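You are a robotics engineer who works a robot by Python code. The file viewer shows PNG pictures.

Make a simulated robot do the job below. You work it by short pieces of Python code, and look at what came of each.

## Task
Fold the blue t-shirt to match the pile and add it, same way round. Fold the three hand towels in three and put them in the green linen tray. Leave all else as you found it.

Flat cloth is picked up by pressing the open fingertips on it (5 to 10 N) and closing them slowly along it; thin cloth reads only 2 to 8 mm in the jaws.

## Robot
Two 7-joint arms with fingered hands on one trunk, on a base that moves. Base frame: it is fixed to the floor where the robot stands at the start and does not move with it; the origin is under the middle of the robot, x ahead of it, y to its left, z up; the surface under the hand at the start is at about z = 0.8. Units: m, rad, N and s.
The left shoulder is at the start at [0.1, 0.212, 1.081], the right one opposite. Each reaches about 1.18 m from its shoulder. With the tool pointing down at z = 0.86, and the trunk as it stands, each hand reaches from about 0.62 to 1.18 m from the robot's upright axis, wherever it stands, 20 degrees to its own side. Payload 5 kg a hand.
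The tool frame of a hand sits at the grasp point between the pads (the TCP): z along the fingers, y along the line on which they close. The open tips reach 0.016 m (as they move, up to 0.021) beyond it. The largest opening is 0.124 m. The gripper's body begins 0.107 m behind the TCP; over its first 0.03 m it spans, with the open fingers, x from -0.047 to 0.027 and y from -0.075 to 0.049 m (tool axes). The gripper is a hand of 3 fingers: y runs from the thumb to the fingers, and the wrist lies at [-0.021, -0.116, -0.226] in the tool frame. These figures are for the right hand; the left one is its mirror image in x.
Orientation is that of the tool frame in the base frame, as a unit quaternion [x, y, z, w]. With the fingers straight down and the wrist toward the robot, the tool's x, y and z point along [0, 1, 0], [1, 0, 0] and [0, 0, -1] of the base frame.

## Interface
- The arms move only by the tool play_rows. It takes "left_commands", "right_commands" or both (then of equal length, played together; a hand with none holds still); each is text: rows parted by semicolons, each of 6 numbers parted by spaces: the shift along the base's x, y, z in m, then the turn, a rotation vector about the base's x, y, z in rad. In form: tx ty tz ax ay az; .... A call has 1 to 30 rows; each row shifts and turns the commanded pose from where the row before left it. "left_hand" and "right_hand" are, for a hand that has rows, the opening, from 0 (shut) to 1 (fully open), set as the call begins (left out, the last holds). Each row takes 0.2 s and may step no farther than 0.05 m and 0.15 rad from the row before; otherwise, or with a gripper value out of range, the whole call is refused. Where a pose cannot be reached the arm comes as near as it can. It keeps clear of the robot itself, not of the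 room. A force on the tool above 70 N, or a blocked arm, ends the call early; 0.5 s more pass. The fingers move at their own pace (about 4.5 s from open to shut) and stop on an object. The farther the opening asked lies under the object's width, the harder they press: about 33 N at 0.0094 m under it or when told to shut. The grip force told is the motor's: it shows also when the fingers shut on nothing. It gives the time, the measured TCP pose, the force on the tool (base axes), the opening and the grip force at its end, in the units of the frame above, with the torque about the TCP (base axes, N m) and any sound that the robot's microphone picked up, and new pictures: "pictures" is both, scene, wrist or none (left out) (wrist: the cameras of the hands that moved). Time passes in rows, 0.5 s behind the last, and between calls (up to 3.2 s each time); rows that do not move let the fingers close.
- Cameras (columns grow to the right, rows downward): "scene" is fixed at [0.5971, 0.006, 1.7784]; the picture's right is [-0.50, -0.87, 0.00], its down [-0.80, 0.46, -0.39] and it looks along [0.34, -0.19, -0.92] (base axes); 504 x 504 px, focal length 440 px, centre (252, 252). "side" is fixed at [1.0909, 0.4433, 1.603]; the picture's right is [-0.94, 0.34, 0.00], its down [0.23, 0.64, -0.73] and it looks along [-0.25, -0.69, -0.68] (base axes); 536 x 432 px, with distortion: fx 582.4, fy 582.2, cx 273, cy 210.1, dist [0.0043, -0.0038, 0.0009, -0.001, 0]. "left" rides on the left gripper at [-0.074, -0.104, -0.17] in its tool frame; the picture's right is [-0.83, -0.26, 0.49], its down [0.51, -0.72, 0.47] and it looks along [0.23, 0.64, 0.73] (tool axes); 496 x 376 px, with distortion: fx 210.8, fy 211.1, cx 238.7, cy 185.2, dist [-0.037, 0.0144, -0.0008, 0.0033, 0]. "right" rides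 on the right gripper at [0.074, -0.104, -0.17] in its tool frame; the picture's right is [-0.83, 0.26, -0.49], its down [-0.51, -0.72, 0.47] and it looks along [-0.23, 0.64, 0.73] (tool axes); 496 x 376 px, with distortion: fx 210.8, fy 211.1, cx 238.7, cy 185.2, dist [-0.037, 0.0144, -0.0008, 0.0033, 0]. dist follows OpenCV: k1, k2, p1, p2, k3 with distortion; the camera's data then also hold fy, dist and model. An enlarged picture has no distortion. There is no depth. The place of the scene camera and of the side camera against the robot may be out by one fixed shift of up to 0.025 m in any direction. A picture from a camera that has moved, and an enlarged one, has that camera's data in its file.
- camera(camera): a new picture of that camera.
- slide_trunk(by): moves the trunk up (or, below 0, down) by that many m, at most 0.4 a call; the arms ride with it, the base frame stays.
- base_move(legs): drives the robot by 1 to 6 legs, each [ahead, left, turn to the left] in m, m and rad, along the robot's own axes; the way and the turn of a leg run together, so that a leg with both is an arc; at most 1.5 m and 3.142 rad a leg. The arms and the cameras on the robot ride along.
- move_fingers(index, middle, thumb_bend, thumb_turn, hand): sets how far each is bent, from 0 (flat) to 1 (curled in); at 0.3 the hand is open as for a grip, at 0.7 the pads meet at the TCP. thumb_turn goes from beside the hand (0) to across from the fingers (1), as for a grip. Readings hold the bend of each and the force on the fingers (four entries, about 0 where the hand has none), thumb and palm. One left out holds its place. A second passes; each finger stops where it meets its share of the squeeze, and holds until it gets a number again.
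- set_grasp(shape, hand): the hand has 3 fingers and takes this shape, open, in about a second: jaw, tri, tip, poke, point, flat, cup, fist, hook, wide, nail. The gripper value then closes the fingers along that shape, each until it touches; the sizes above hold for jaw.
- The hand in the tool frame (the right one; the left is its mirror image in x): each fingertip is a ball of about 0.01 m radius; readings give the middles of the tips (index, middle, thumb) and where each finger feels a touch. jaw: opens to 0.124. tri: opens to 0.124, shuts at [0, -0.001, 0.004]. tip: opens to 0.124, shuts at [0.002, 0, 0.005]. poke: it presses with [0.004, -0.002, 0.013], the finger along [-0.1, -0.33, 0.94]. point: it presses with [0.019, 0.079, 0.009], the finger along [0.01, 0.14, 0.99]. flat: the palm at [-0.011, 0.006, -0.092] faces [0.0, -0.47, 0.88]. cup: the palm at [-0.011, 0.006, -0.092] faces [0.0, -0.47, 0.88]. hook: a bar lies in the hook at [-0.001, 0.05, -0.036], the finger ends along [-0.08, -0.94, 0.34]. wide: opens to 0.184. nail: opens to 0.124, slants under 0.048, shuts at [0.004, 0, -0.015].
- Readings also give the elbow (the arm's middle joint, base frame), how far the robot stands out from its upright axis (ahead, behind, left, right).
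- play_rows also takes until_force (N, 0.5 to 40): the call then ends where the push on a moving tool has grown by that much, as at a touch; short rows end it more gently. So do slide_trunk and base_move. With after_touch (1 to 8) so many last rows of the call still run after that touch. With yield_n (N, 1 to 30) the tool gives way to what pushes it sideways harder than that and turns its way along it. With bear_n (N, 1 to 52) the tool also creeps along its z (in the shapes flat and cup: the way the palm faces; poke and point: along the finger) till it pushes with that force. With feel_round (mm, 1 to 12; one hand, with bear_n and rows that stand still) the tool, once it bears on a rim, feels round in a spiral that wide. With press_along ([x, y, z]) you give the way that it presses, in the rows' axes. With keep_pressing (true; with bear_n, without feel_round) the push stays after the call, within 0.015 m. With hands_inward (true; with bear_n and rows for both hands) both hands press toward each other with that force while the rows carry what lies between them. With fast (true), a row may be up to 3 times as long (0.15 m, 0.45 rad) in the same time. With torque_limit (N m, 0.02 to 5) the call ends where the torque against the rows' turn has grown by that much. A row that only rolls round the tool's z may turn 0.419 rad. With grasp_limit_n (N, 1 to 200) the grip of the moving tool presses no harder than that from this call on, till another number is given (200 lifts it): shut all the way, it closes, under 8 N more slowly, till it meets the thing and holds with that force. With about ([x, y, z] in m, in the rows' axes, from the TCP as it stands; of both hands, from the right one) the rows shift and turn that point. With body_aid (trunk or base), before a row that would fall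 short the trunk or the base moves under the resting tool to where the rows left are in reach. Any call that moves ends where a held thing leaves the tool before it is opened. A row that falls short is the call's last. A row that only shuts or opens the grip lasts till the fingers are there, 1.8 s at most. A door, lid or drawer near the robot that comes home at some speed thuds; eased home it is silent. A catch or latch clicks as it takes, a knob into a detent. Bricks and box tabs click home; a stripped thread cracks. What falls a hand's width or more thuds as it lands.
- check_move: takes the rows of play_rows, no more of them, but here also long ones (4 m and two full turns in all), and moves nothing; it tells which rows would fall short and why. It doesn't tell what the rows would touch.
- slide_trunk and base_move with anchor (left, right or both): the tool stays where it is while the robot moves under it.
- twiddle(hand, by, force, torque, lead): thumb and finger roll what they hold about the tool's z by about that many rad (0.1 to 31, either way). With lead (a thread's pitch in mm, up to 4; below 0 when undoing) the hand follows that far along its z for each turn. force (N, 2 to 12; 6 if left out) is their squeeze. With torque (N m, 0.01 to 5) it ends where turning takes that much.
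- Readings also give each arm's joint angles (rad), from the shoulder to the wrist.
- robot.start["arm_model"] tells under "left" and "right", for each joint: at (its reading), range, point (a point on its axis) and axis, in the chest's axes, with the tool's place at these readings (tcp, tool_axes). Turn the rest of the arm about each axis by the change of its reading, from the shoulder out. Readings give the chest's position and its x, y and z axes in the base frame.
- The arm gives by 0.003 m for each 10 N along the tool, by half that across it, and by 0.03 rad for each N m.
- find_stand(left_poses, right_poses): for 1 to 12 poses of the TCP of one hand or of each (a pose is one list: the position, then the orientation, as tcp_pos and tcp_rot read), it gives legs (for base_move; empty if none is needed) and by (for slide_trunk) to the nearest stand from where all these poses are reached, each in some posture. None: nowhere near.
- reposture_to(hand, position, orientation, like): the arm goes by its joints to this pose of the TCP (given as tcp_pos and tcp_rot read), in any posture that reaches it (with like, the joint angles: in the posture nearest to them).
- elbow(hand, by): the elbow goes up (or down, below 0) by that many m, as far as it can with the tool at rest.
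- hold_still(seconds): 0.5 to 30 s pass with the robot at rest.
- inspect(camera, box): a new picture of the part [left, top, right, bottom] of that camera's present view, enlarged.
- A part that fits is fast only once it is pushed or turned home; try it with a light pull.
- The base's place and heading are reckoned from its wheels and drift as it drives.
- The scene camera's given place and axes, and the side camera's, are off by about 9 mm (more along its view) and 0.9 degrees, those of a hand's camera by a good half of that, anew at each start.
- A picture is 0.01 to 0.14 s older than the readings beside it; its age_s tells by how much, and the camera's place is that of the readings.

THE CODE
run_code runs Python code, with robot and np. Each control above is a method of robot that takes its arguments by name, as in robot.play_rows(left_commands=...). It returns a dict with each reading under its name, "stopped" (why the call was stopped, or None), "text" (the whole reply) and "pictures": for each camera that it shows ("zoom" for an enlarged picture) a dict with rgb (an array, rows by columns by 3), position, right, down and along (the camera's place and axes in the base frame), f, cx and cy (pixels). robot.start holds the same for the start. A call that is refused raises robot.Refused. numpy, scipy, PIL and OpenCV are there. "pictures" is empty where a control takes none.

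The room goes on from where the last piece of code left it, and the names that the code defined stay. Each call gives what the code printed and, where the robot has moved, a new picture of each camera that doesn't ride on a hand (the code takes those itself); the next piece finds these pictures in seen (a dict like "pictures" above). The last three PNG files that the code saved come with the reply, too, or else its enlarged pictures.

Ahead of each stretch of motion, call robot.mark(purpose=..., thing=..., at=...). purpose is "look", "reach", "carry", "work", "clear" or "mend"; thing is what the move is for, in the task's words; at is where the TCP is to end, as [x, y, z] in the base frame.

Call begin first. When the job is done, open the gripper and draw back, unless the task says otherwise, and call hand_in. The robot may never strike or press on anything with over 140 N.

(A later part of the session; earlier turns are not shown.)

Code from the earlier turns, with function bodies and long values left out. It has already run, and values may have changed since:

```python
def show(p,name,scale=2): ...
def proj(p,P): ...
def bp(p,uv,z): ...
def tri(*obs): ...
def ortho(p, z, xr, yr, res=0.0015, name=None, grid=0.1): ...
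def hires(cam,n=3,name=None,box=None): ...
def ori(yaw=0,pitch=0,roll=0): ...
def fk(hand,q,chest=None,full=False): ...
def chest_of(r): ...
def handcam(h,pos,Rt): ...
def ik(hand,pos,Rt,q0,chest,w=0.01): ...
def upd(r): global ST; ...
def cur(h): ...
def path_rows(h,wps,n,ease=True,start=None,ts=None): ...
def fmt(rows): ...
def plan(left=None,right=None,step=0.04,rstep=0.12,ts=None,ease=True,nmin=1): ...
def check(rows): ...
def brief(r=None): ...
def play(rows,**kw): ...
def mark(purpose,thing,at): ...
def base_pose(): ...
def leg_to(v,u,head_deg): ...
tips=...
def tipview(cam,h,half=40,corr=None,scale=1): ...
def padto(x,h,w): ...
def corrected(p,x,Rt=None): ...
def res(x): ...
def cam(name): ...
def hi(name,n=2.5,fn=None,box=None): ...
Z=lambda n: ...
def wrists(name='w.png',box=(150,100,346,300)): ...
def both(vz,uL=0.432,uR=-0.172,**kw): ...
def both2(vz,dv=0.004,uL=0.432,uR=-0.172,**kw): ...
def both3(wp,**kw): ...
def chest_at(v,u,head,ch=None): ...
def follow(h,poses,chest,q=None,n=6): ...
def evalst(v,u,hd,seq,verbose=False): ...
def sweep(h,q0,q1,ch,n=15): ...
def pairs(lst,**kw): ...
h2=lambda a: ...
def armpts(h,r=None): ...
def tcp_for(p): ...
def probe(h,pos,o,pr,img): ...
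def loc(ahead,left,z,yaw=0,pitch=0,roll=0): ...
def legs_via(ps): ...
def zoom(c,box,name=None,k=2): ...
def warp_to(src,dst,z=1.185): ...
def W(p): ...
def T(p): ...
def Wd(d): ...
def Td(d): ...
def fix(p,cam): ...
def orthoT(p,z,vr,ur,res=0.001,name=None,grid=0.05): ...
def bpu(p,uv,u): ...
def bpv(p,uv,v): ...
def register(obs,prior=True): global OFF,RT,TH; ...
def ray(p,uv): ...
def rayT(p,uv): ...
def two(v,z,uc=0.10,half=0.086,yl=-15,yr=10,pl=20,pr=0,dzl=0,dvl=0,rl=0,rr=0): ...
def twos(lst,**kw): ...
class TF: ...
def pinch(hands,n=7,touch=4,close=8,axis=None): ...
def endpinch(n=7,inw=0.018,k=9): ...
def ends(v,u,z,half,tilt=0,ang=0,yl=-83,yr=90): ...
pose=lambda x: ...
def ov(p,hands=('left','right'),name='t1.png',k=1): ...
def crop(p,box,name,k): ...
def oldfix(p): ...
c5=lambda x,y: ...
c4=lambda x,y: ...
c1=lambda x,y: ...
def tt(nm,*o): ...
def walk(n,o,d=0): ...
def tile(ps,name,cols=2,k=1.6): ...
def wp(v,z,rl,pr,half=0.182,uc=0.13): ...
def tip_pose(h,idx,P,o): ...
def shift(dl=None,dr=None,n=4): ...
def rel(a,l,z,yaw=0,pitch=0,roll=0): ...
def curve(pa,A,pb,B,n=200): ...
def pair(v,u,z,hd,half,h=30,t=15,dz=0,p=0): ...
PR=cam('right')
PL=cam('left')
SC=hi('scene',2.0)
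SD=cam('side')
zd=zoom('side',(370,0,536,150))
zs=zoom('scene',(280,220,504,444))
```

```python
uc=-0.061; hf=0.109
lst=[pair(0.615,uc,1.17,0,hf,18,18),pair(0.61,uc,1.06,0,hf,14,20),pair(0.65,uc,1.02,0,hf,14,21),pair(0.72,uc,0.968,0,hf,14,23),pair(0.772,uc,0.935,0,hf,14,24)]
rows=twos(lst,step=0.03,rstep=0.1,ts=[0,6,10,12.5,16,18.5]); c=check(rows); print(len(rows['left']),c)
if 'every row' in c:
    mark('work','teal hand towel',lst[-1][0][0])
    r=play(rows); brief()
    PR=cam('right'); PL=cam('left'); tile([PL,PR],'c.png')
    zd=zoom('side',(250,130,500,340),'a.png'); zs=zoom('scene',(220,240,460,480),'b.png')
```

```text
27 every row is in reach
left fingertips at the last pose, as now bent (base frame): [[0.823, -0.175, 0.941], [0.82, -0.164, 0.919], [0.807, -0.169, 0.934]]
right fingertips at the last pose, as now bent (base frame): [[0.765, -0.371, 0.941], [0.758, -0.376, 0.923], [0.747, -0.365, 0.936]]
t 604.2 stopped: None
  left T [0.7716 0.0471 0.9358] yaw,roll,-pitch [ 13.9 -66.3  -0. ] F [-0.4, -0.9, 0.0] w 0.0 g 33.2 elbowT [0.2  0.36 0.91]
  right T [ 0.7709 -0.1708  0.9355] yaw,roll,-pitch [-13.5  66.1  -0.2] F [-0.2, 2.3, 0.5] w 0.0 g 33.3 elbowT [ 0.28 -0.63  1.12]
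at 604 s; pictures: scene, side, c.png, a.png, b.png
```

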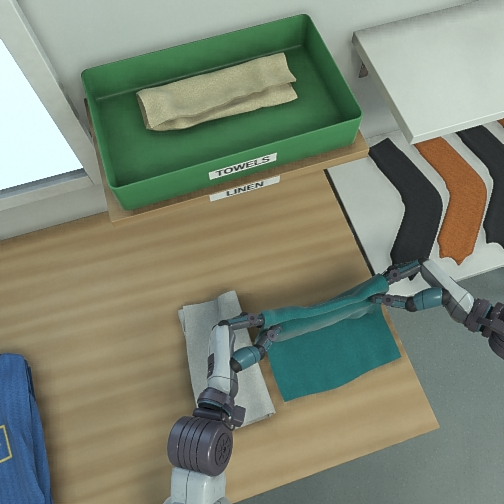

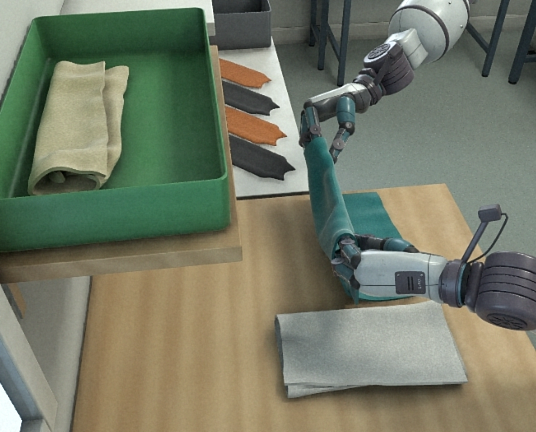

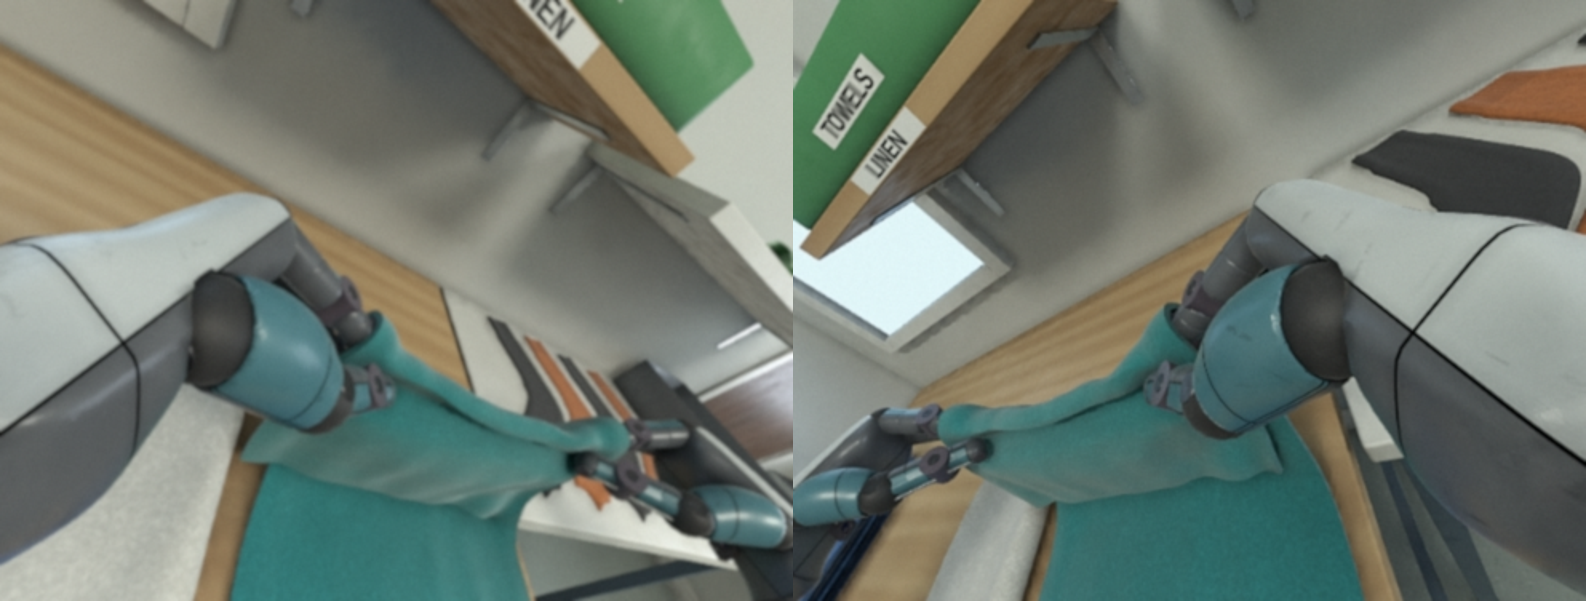

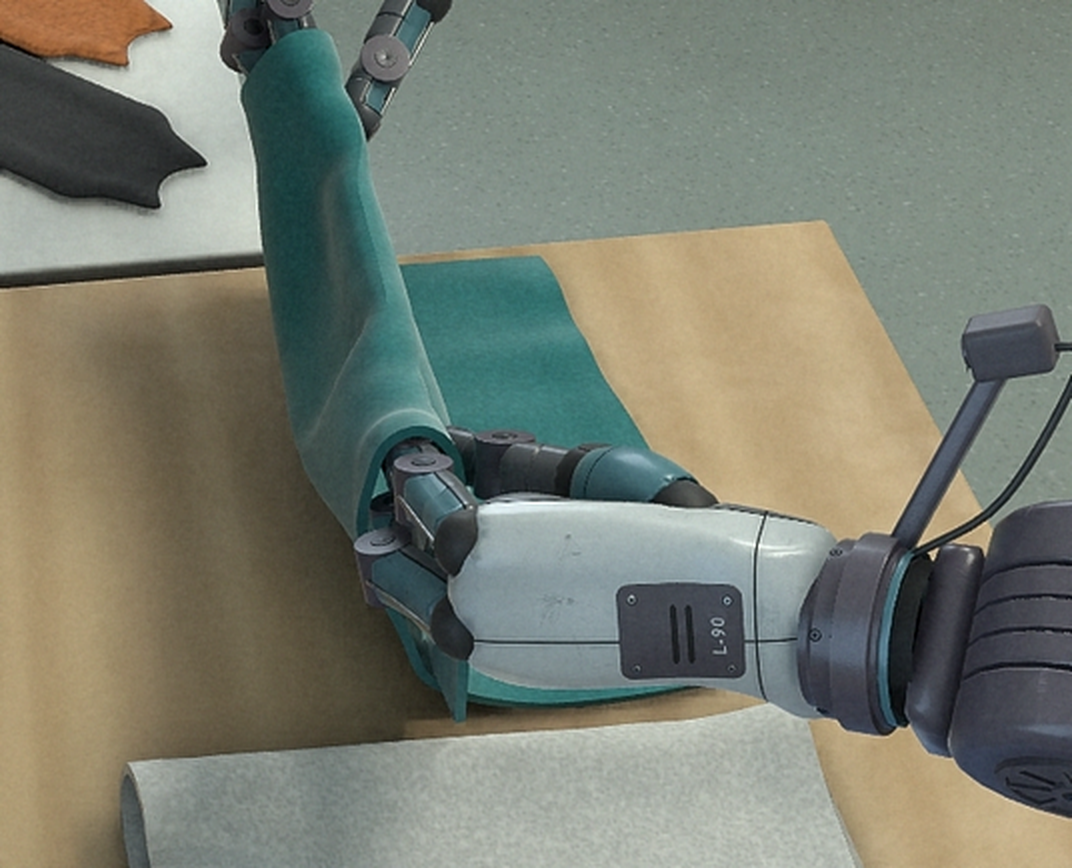

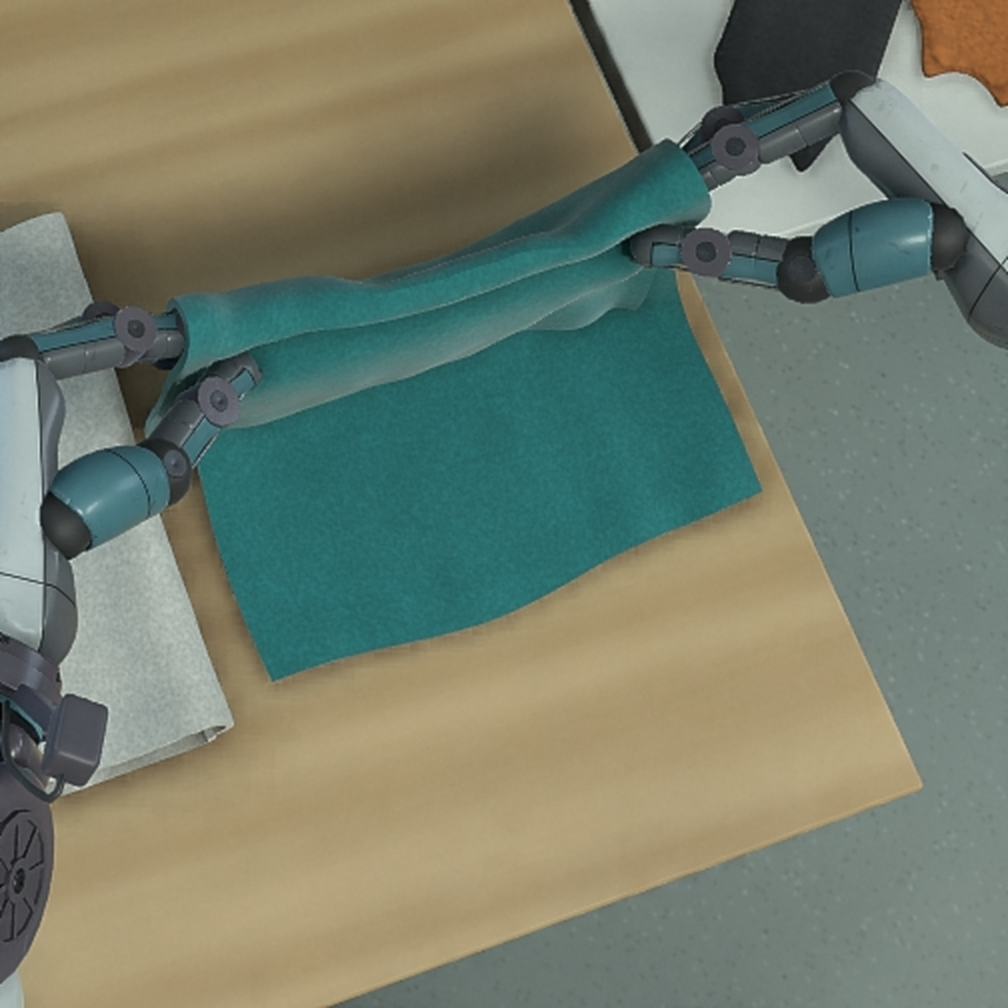

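```python
orthoT(zs,0.805,(0.56,0.86),(-0.26,0.14),0.0004,'a.png',0.025)
tt('flap L',(PL,(241/1.6,461/1.6)),(zd,h2((460,720))))
tt('flap R',(PR,((1284-794)/1.6,472/1.6)),(zs,h2((640,310))))
print(curve(PL,[(x/1.6,y/1.6) for x,y in[(300,470),(360,490),(420,503),(470,515)]],PR,[((x-794)/1.6,y/1.6) for x,y in[(1040,506),(1100,498),(1150,487),(1200,475),(1230,477),(1284,472)]]))
zoom('left',(130,240,360,376),'b.png'); zoom('right',(130,240,360,376),'c.png')
```

```text
flap L [0.7546 0.083  0.8257] [0.0002, 0.0002]
flap R [ 0.744  -0.1858  0.8261] [0.0025, 0.0025]
[[ 0.8083 -0.0092  0.7122  0.    ]
 [ 0.804  -0.0929  0.7026  0.    ]
 [ 0.7756 -0.1305  0.7654  0.    ]
 [ 0.7596 -0.1705  0.7967  0.    ]]
at 604 s; pictures: a.png, b.png, c.png
```

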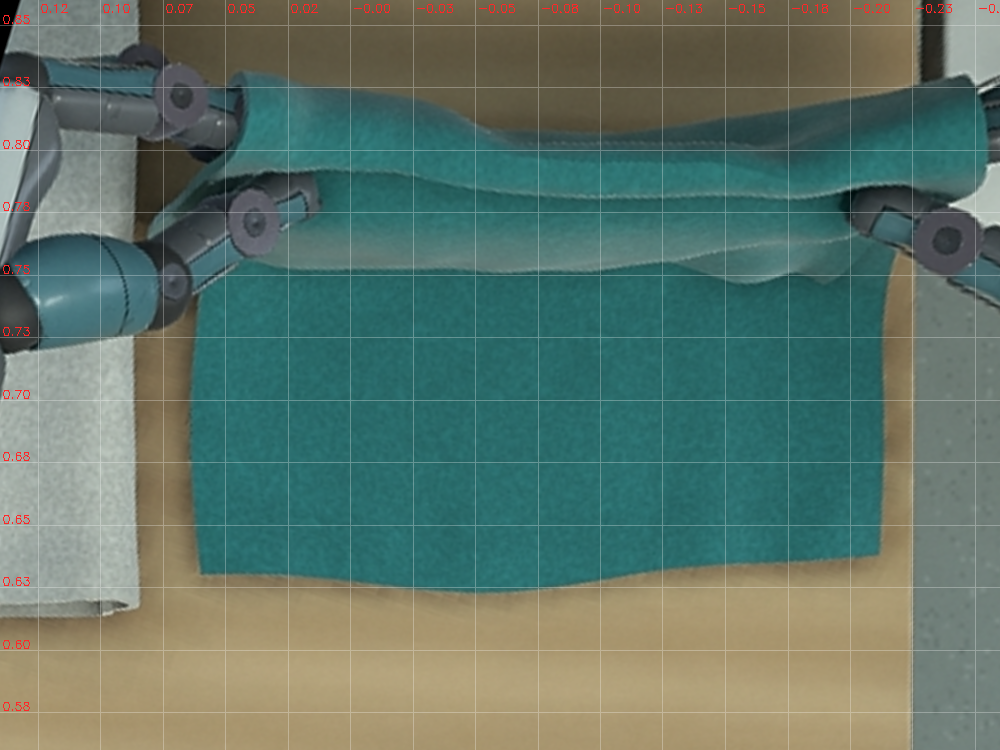

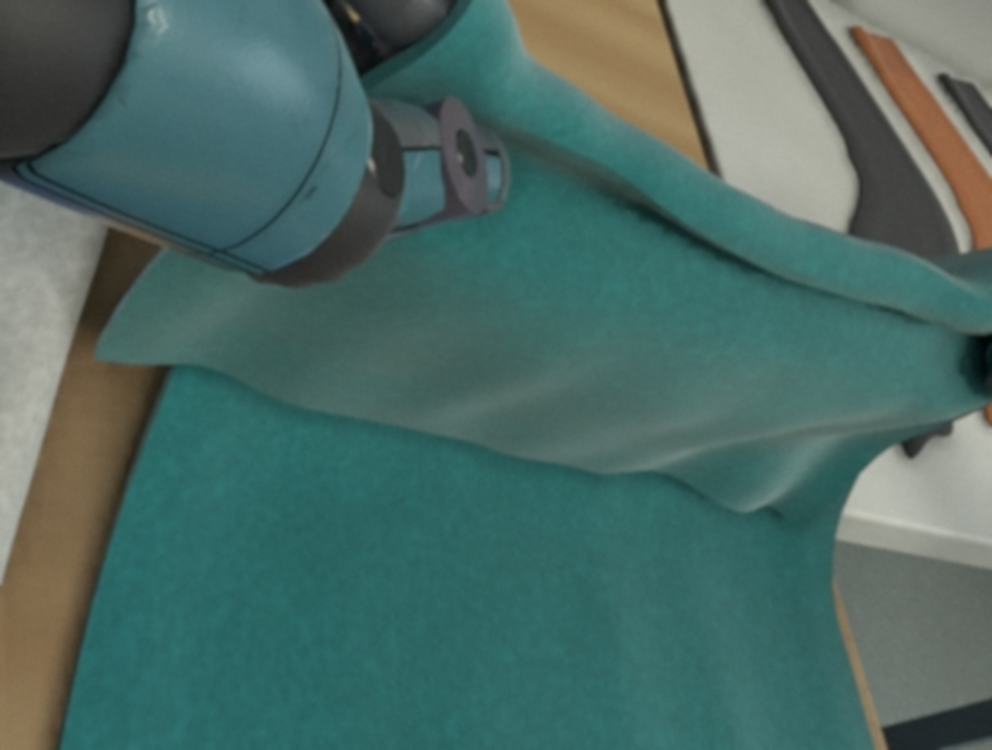

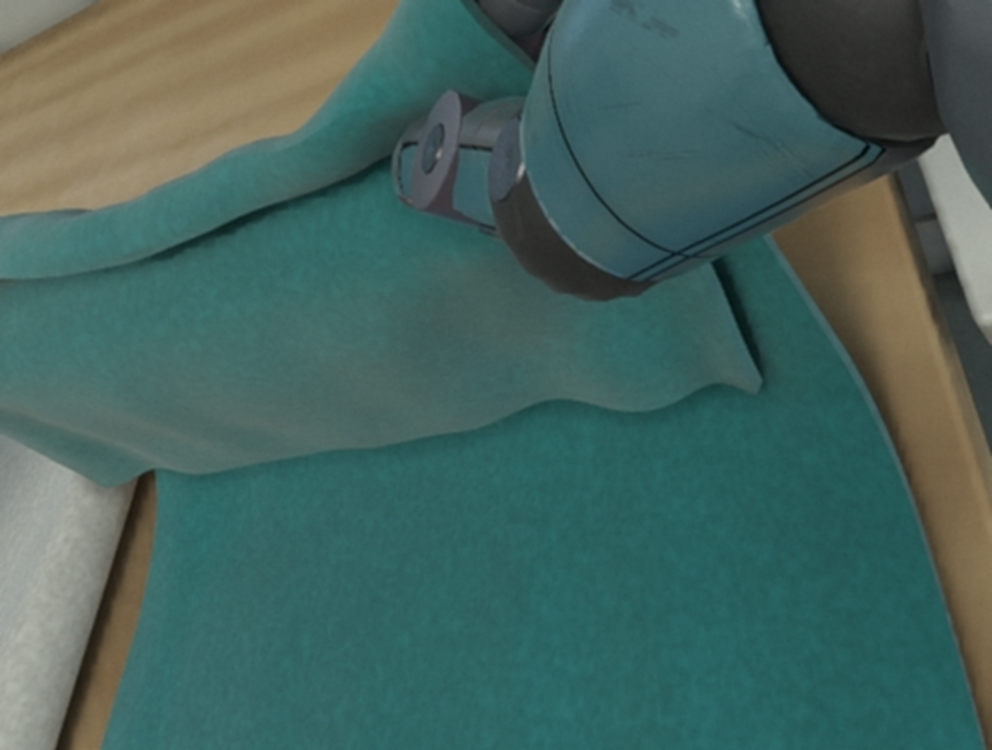

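```python
lst=[pair(0.752,-0.063,0.931,0,hf,14,24),pair(0.715,-0.067,0.923,0,hf,14,24),pair(0.678,-0.071,0.897,0,hf,14,25),pair(0.659,-0.073,0.866,0,hf,14,26),pair(0.655,-0.073,0.846,0,hf,14,26)]
rows=twos(lst,step=0.018,rstep=0.1); c=check(rows); print(len(rows['left']),c)
if 'every row' in c:
    r=play(rows); brief(); print(armpts('left'))
    PR=cam('right'); PL=cam('left'); tile([PL,PR],'c.png')
    zd=zoom('side',(280,150,536,356),'a.png'); zs=zoom('scene',(220,260,460,500)); orthoT(zs,0.812,(0.56,0.86),(-0.26,0.14),0.0004,'b.png',0.025)
```

```text
12 every row is in reach
left fingertips at the last pose, as now bent (base frame): [[0.708, -0.155, 0.851], [0.705, -0.143, 0.829], [0.691, -0.148, 0.844]]
right fingertips at the last pose, as now bent (base frame): [[0.651, -0.35, 0.851], [0.643, -0.356, 0.833], [0.632, -0.344, 0.847]]
t 607.2 stopped: None
  left T [0.6552 0.0357 0.846 ] yaw,roll,-pitch [ 13.3 -63.8  -0.7] F [-0.5, -1.2, 0.5] w 0.0 g 33.0 elbowT [0.08 0.38 0.88]
  right T [ 0.655  -0.1817  0.8456] yaw,roll,-pitch [-14.7  64.2   0.2] F [-0.1, 2.3, 0.6] w 0.0 g 33.0 elbowT [ 0.18 -0.65  1.05]
{'elbow': array([0.083, 0.375, 0.875]), 'bulge': array([0.336, 0.275, 0.907]), 'wrist': array([0.492, 0.213, 0.926])}
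at 607 s; pictures: scene, side, c.png, a.png, b.png
```

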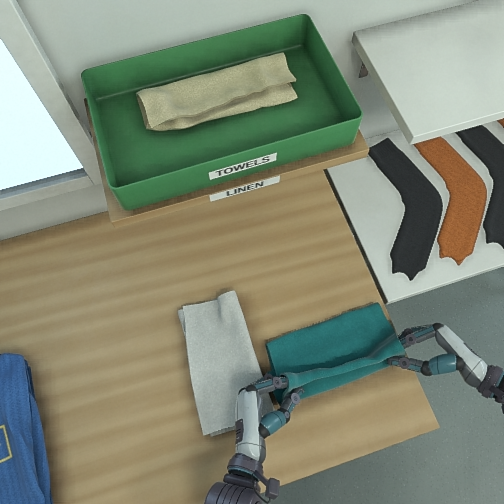

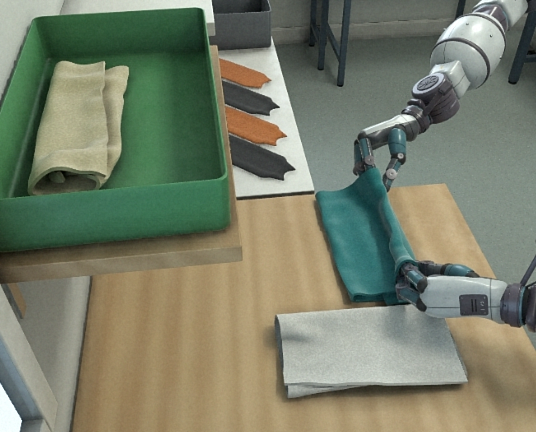

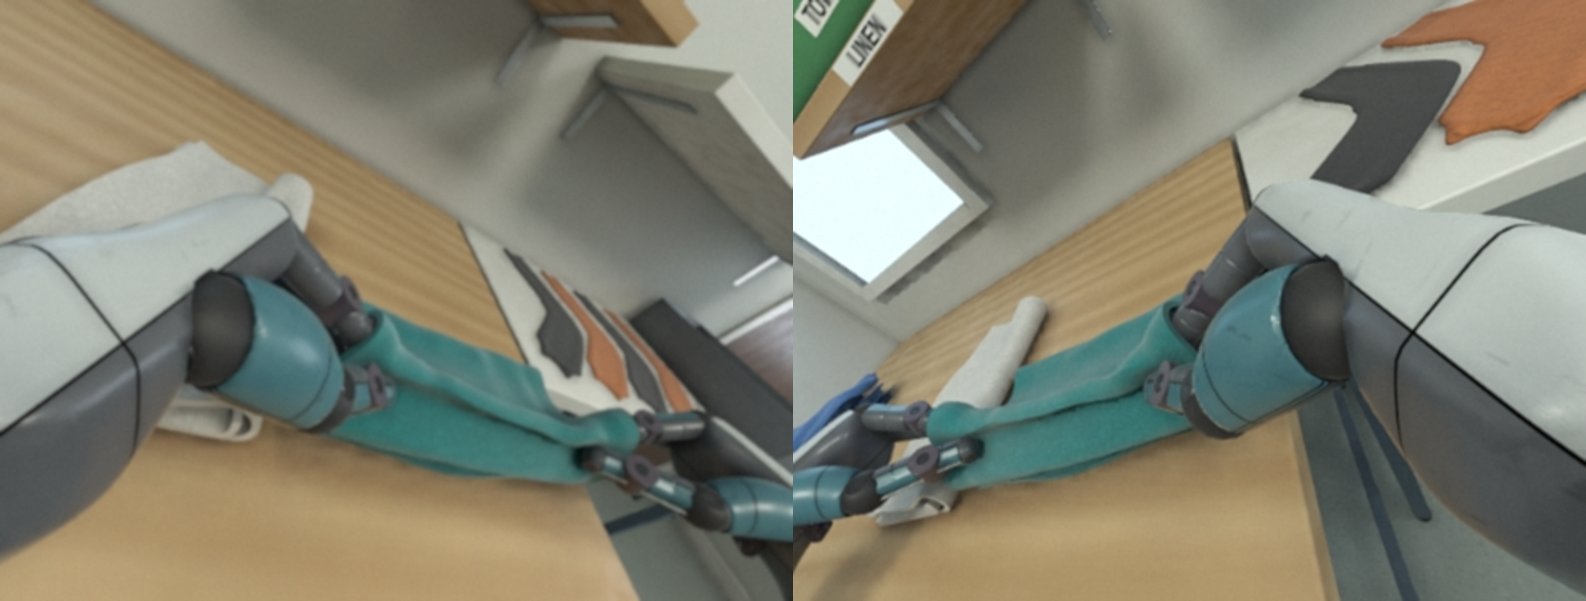

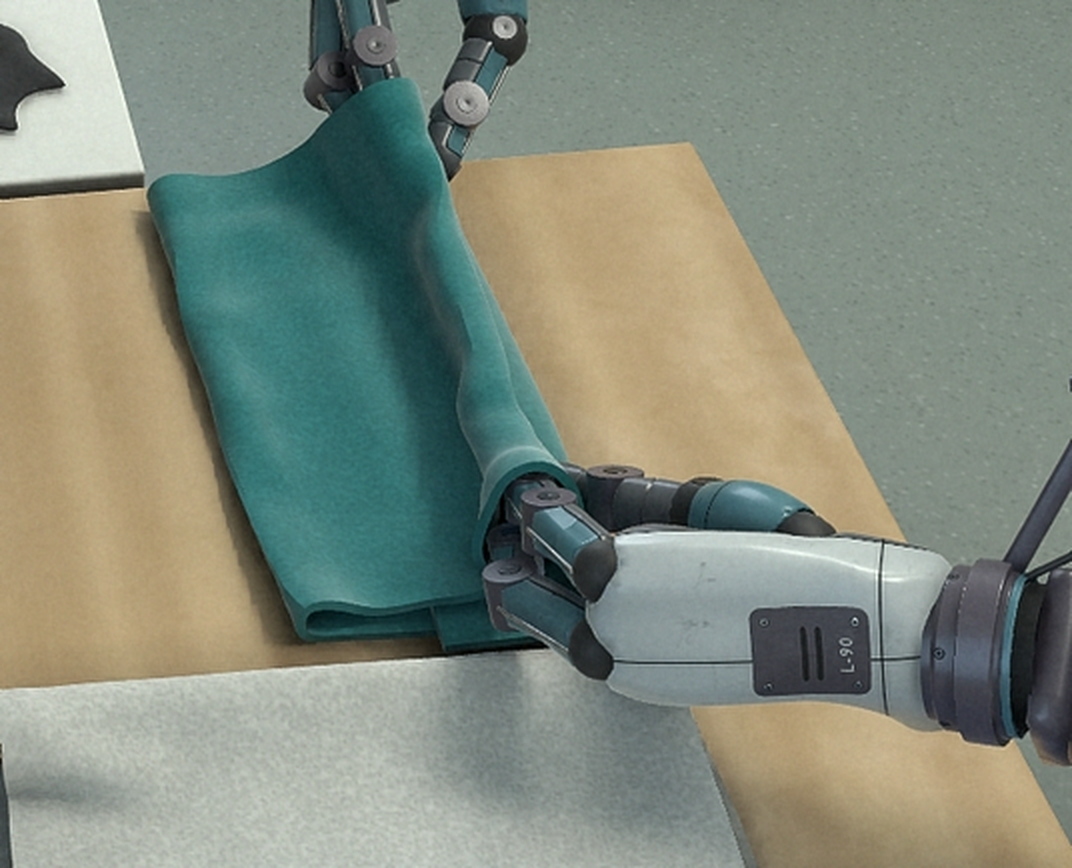

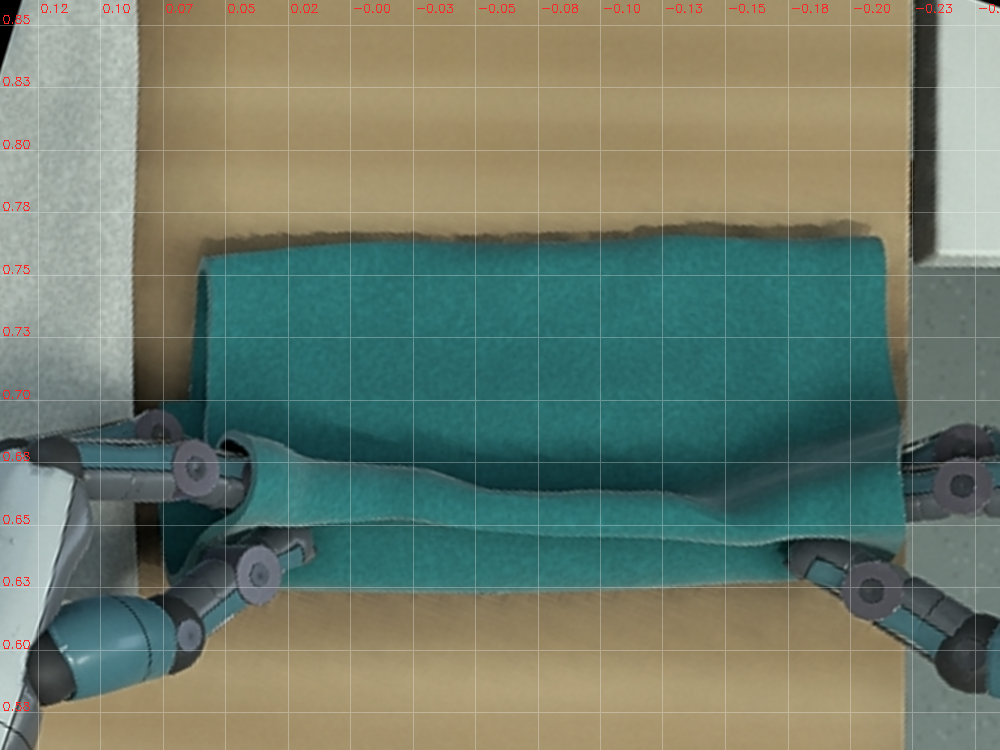

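```python
uc=-0.073
lst=[pair(0.668,uc,0.893,0,hf,14,25),pair(0.705,uc,0.936,0,hf,14,24),pair(0.745,uc,0.942,0,hf,14,24),pair(0.774,uc,0.934,0,hf,14,24),pair(0.770,uc,0.912,0,hf,14,24)]
rows=twos(lst,step=0.02,rstep=0.1); c=check(rows); print(len(rows['left']),c[:80])
mark('mend','teal hand towel',lst[-1][0][0])
r=play(rows); brief()
PR=cam('right'); PL=cam('left'); tile([PL,PR],'c.png')
zd=zoom('side',(250,130,500,340),'a.png'); zs=zoom('scene',(220,240,460,480)); orthoT(zs,0.808,(0.56,0.86),(-0.26,0.14),0.0004,'b.png',0.025)
```

```text
15 every row is in reach
left fingertips at the last pose, as now bent (base frame)
t 610.6 stopped: None
  left T [0.7705 0.0358 0.9118] yaw,roll,-pitch [ 14.5 -65.8   0.5] F [-0.2, -1.2, 0.0] w 0.0 g 33.2 elbowT [0.19 0.35 0.9 ]
  right T [ 0.7699 -0.1822  0.9118] yaw,roll,-pitch [-14.   65.4   0.4] F [0.1, 2.2, 0.8] w 0.0 g 33.3 elbowT [ 0.28 -0.63  1.11]
at 611 s; pictures: scene, side, c.png, a.png, b.png
```

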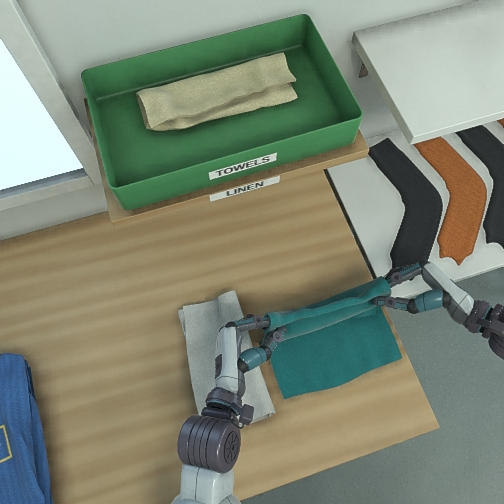

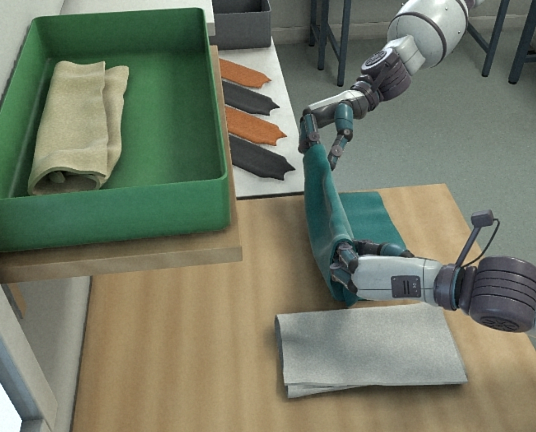

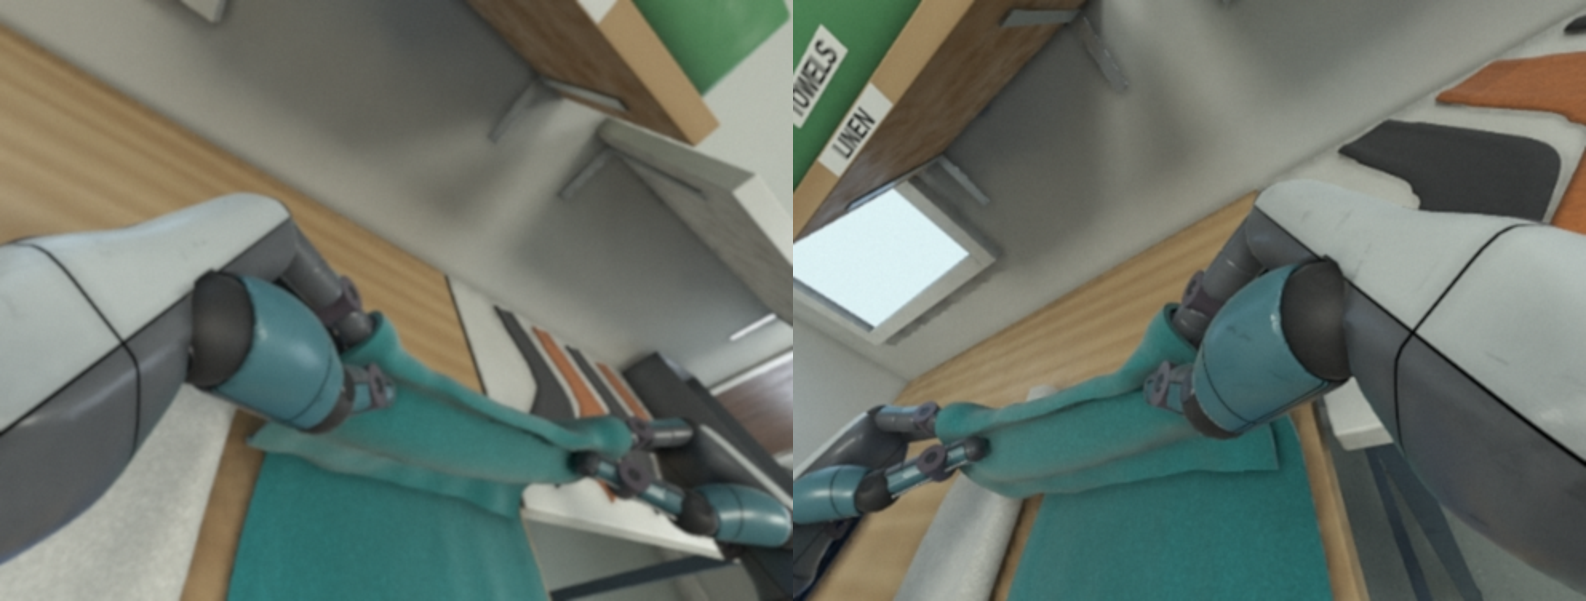

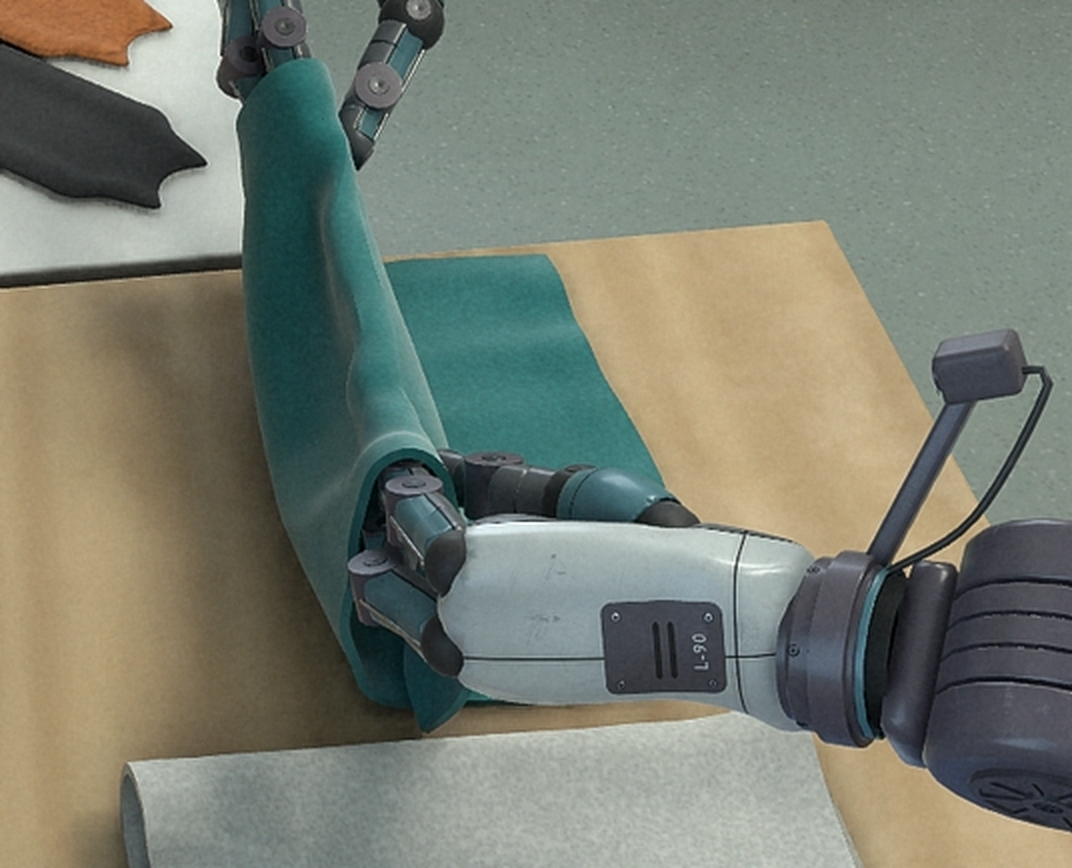

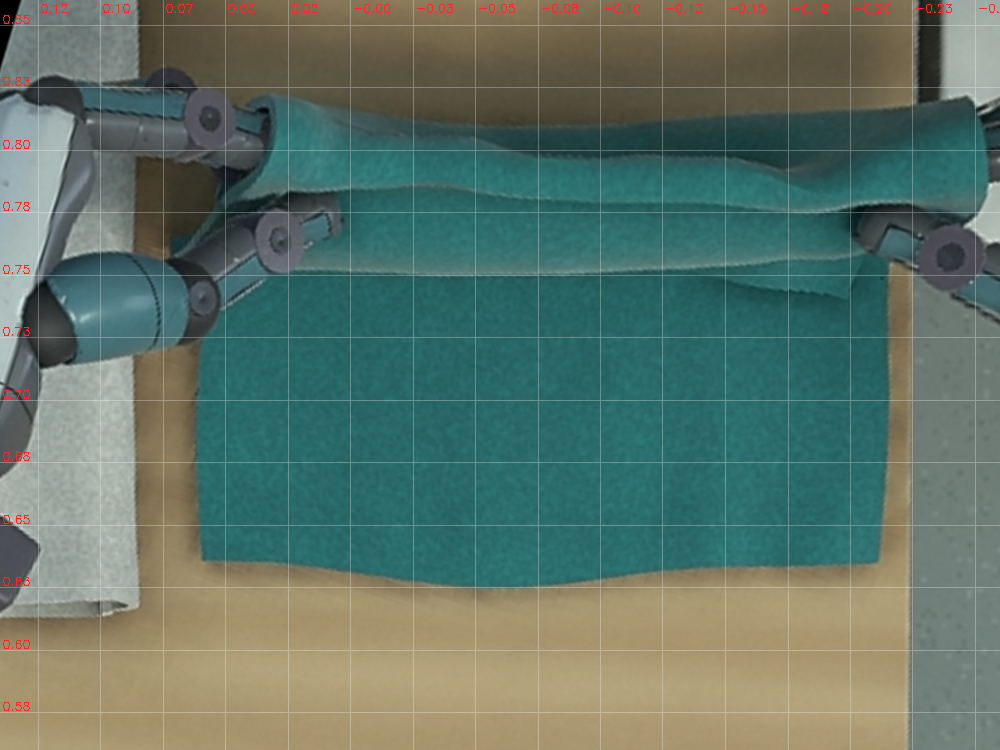

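```python
zl=zoom('left',(130,240,360,376),'b.png'); zr=zoom('right',(130,240,360,376),'c.png')
orthoT(zr,0.809,(0.68,0.82),(-0.24,0.1),0.00035,'a.png',0.025)
```

```text
at 611 s; pictures: b.png, c.png, a.png
```

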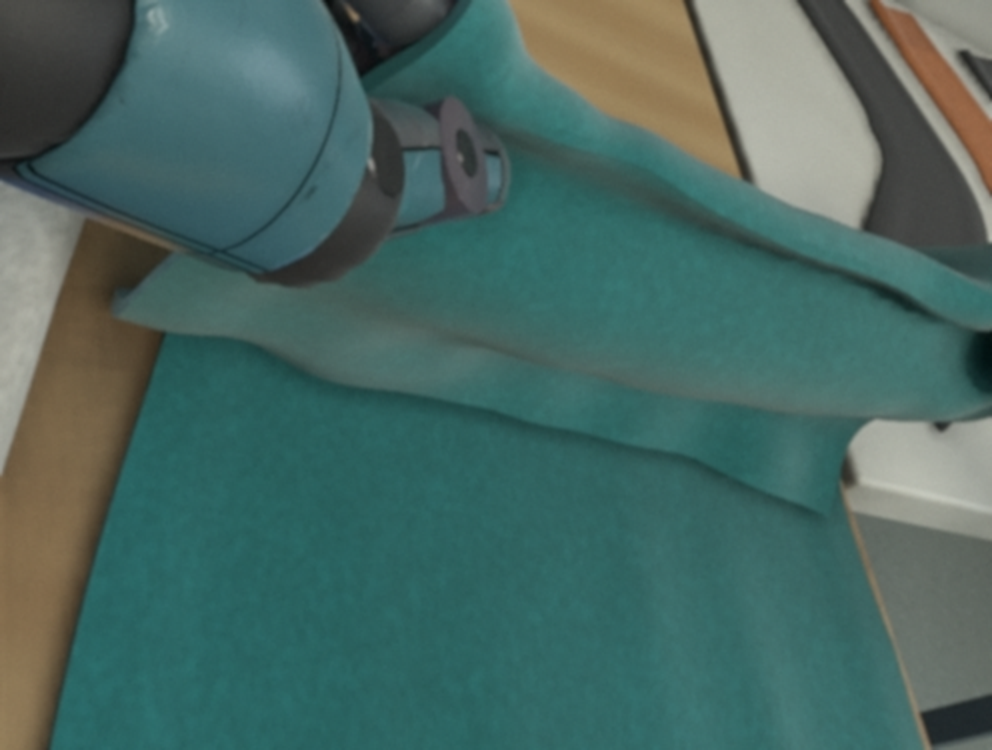

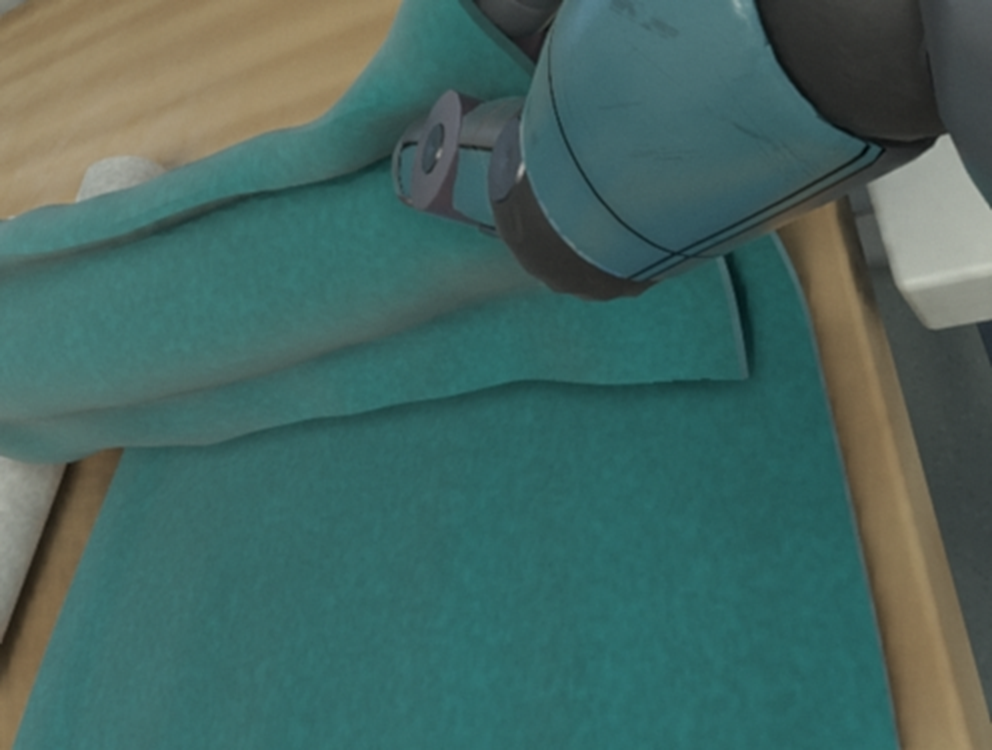

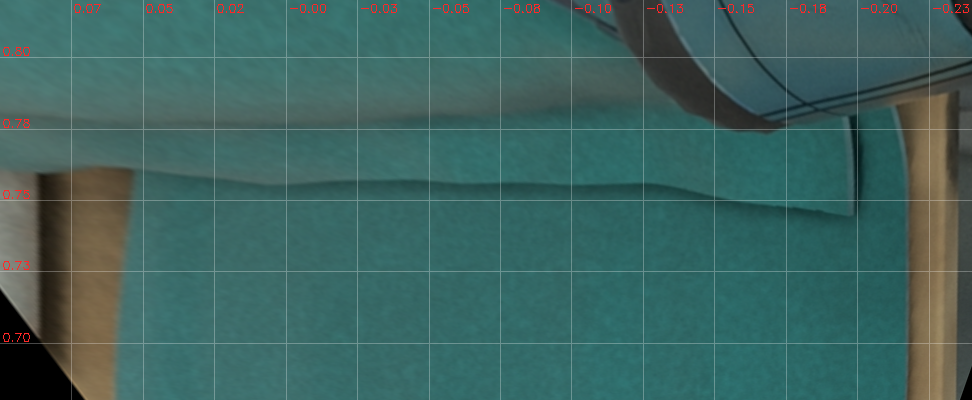

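```python
lst=[pair(0.754,uc,0.922,0,hf,14,24,dz=-0.011),pair(0.719,uc,0.916,0,hf,14,24,dz=-0.011),pair(0.686,uc,0.889,0,hf,14,25,dz=-0.009),pair(0.670,uc,0.860,0,hf,14,26,dz=-0.004),pair(0.667,uc,0.845,0,hf,14,26)]
rows=twos(lst,step=0.016,rstep=0.1); c=check(rows); print(len(rows['left']),c[:80])
mark('work','teal hand towel',lst[-1][0][0])
r=play(rows); brief()
PR=cam('right'); PL=cam('left'); tile([PL,PR],'c.png')
zd=zoom('side',(280,150,536,356),'a.png'); zs=zoom('scene',(220,260,460,500)); orthoT(zs,0.812,(0.56,0.86),(-0.26,0.14),0.0004,'b.png',0.025)
```

```text
13 every row is in reach
left fingertips at the last pose, as now bent (base frame)
t 613.6 stopped: None
  left T [0.6666 0.0356 0.8453] yaw,roll,-pitch [ 14.6 -64.1   0.5] F [0.1, -1.5, 0.4] w 0.0 g 32.9 elbowT [0.09 0.37 0.88]
  right T [ 0.6668 -0.182   0.8451] yaw,roll,-pitch [-13.9  64.3  -0.3] F [0.1, 2.3, 0.9] w 0.0 g 33.0 elbowT [ 0.19 -0.65  1.05]
at 614 s; pictures: scene, side, c.png, a.png, b.png
```

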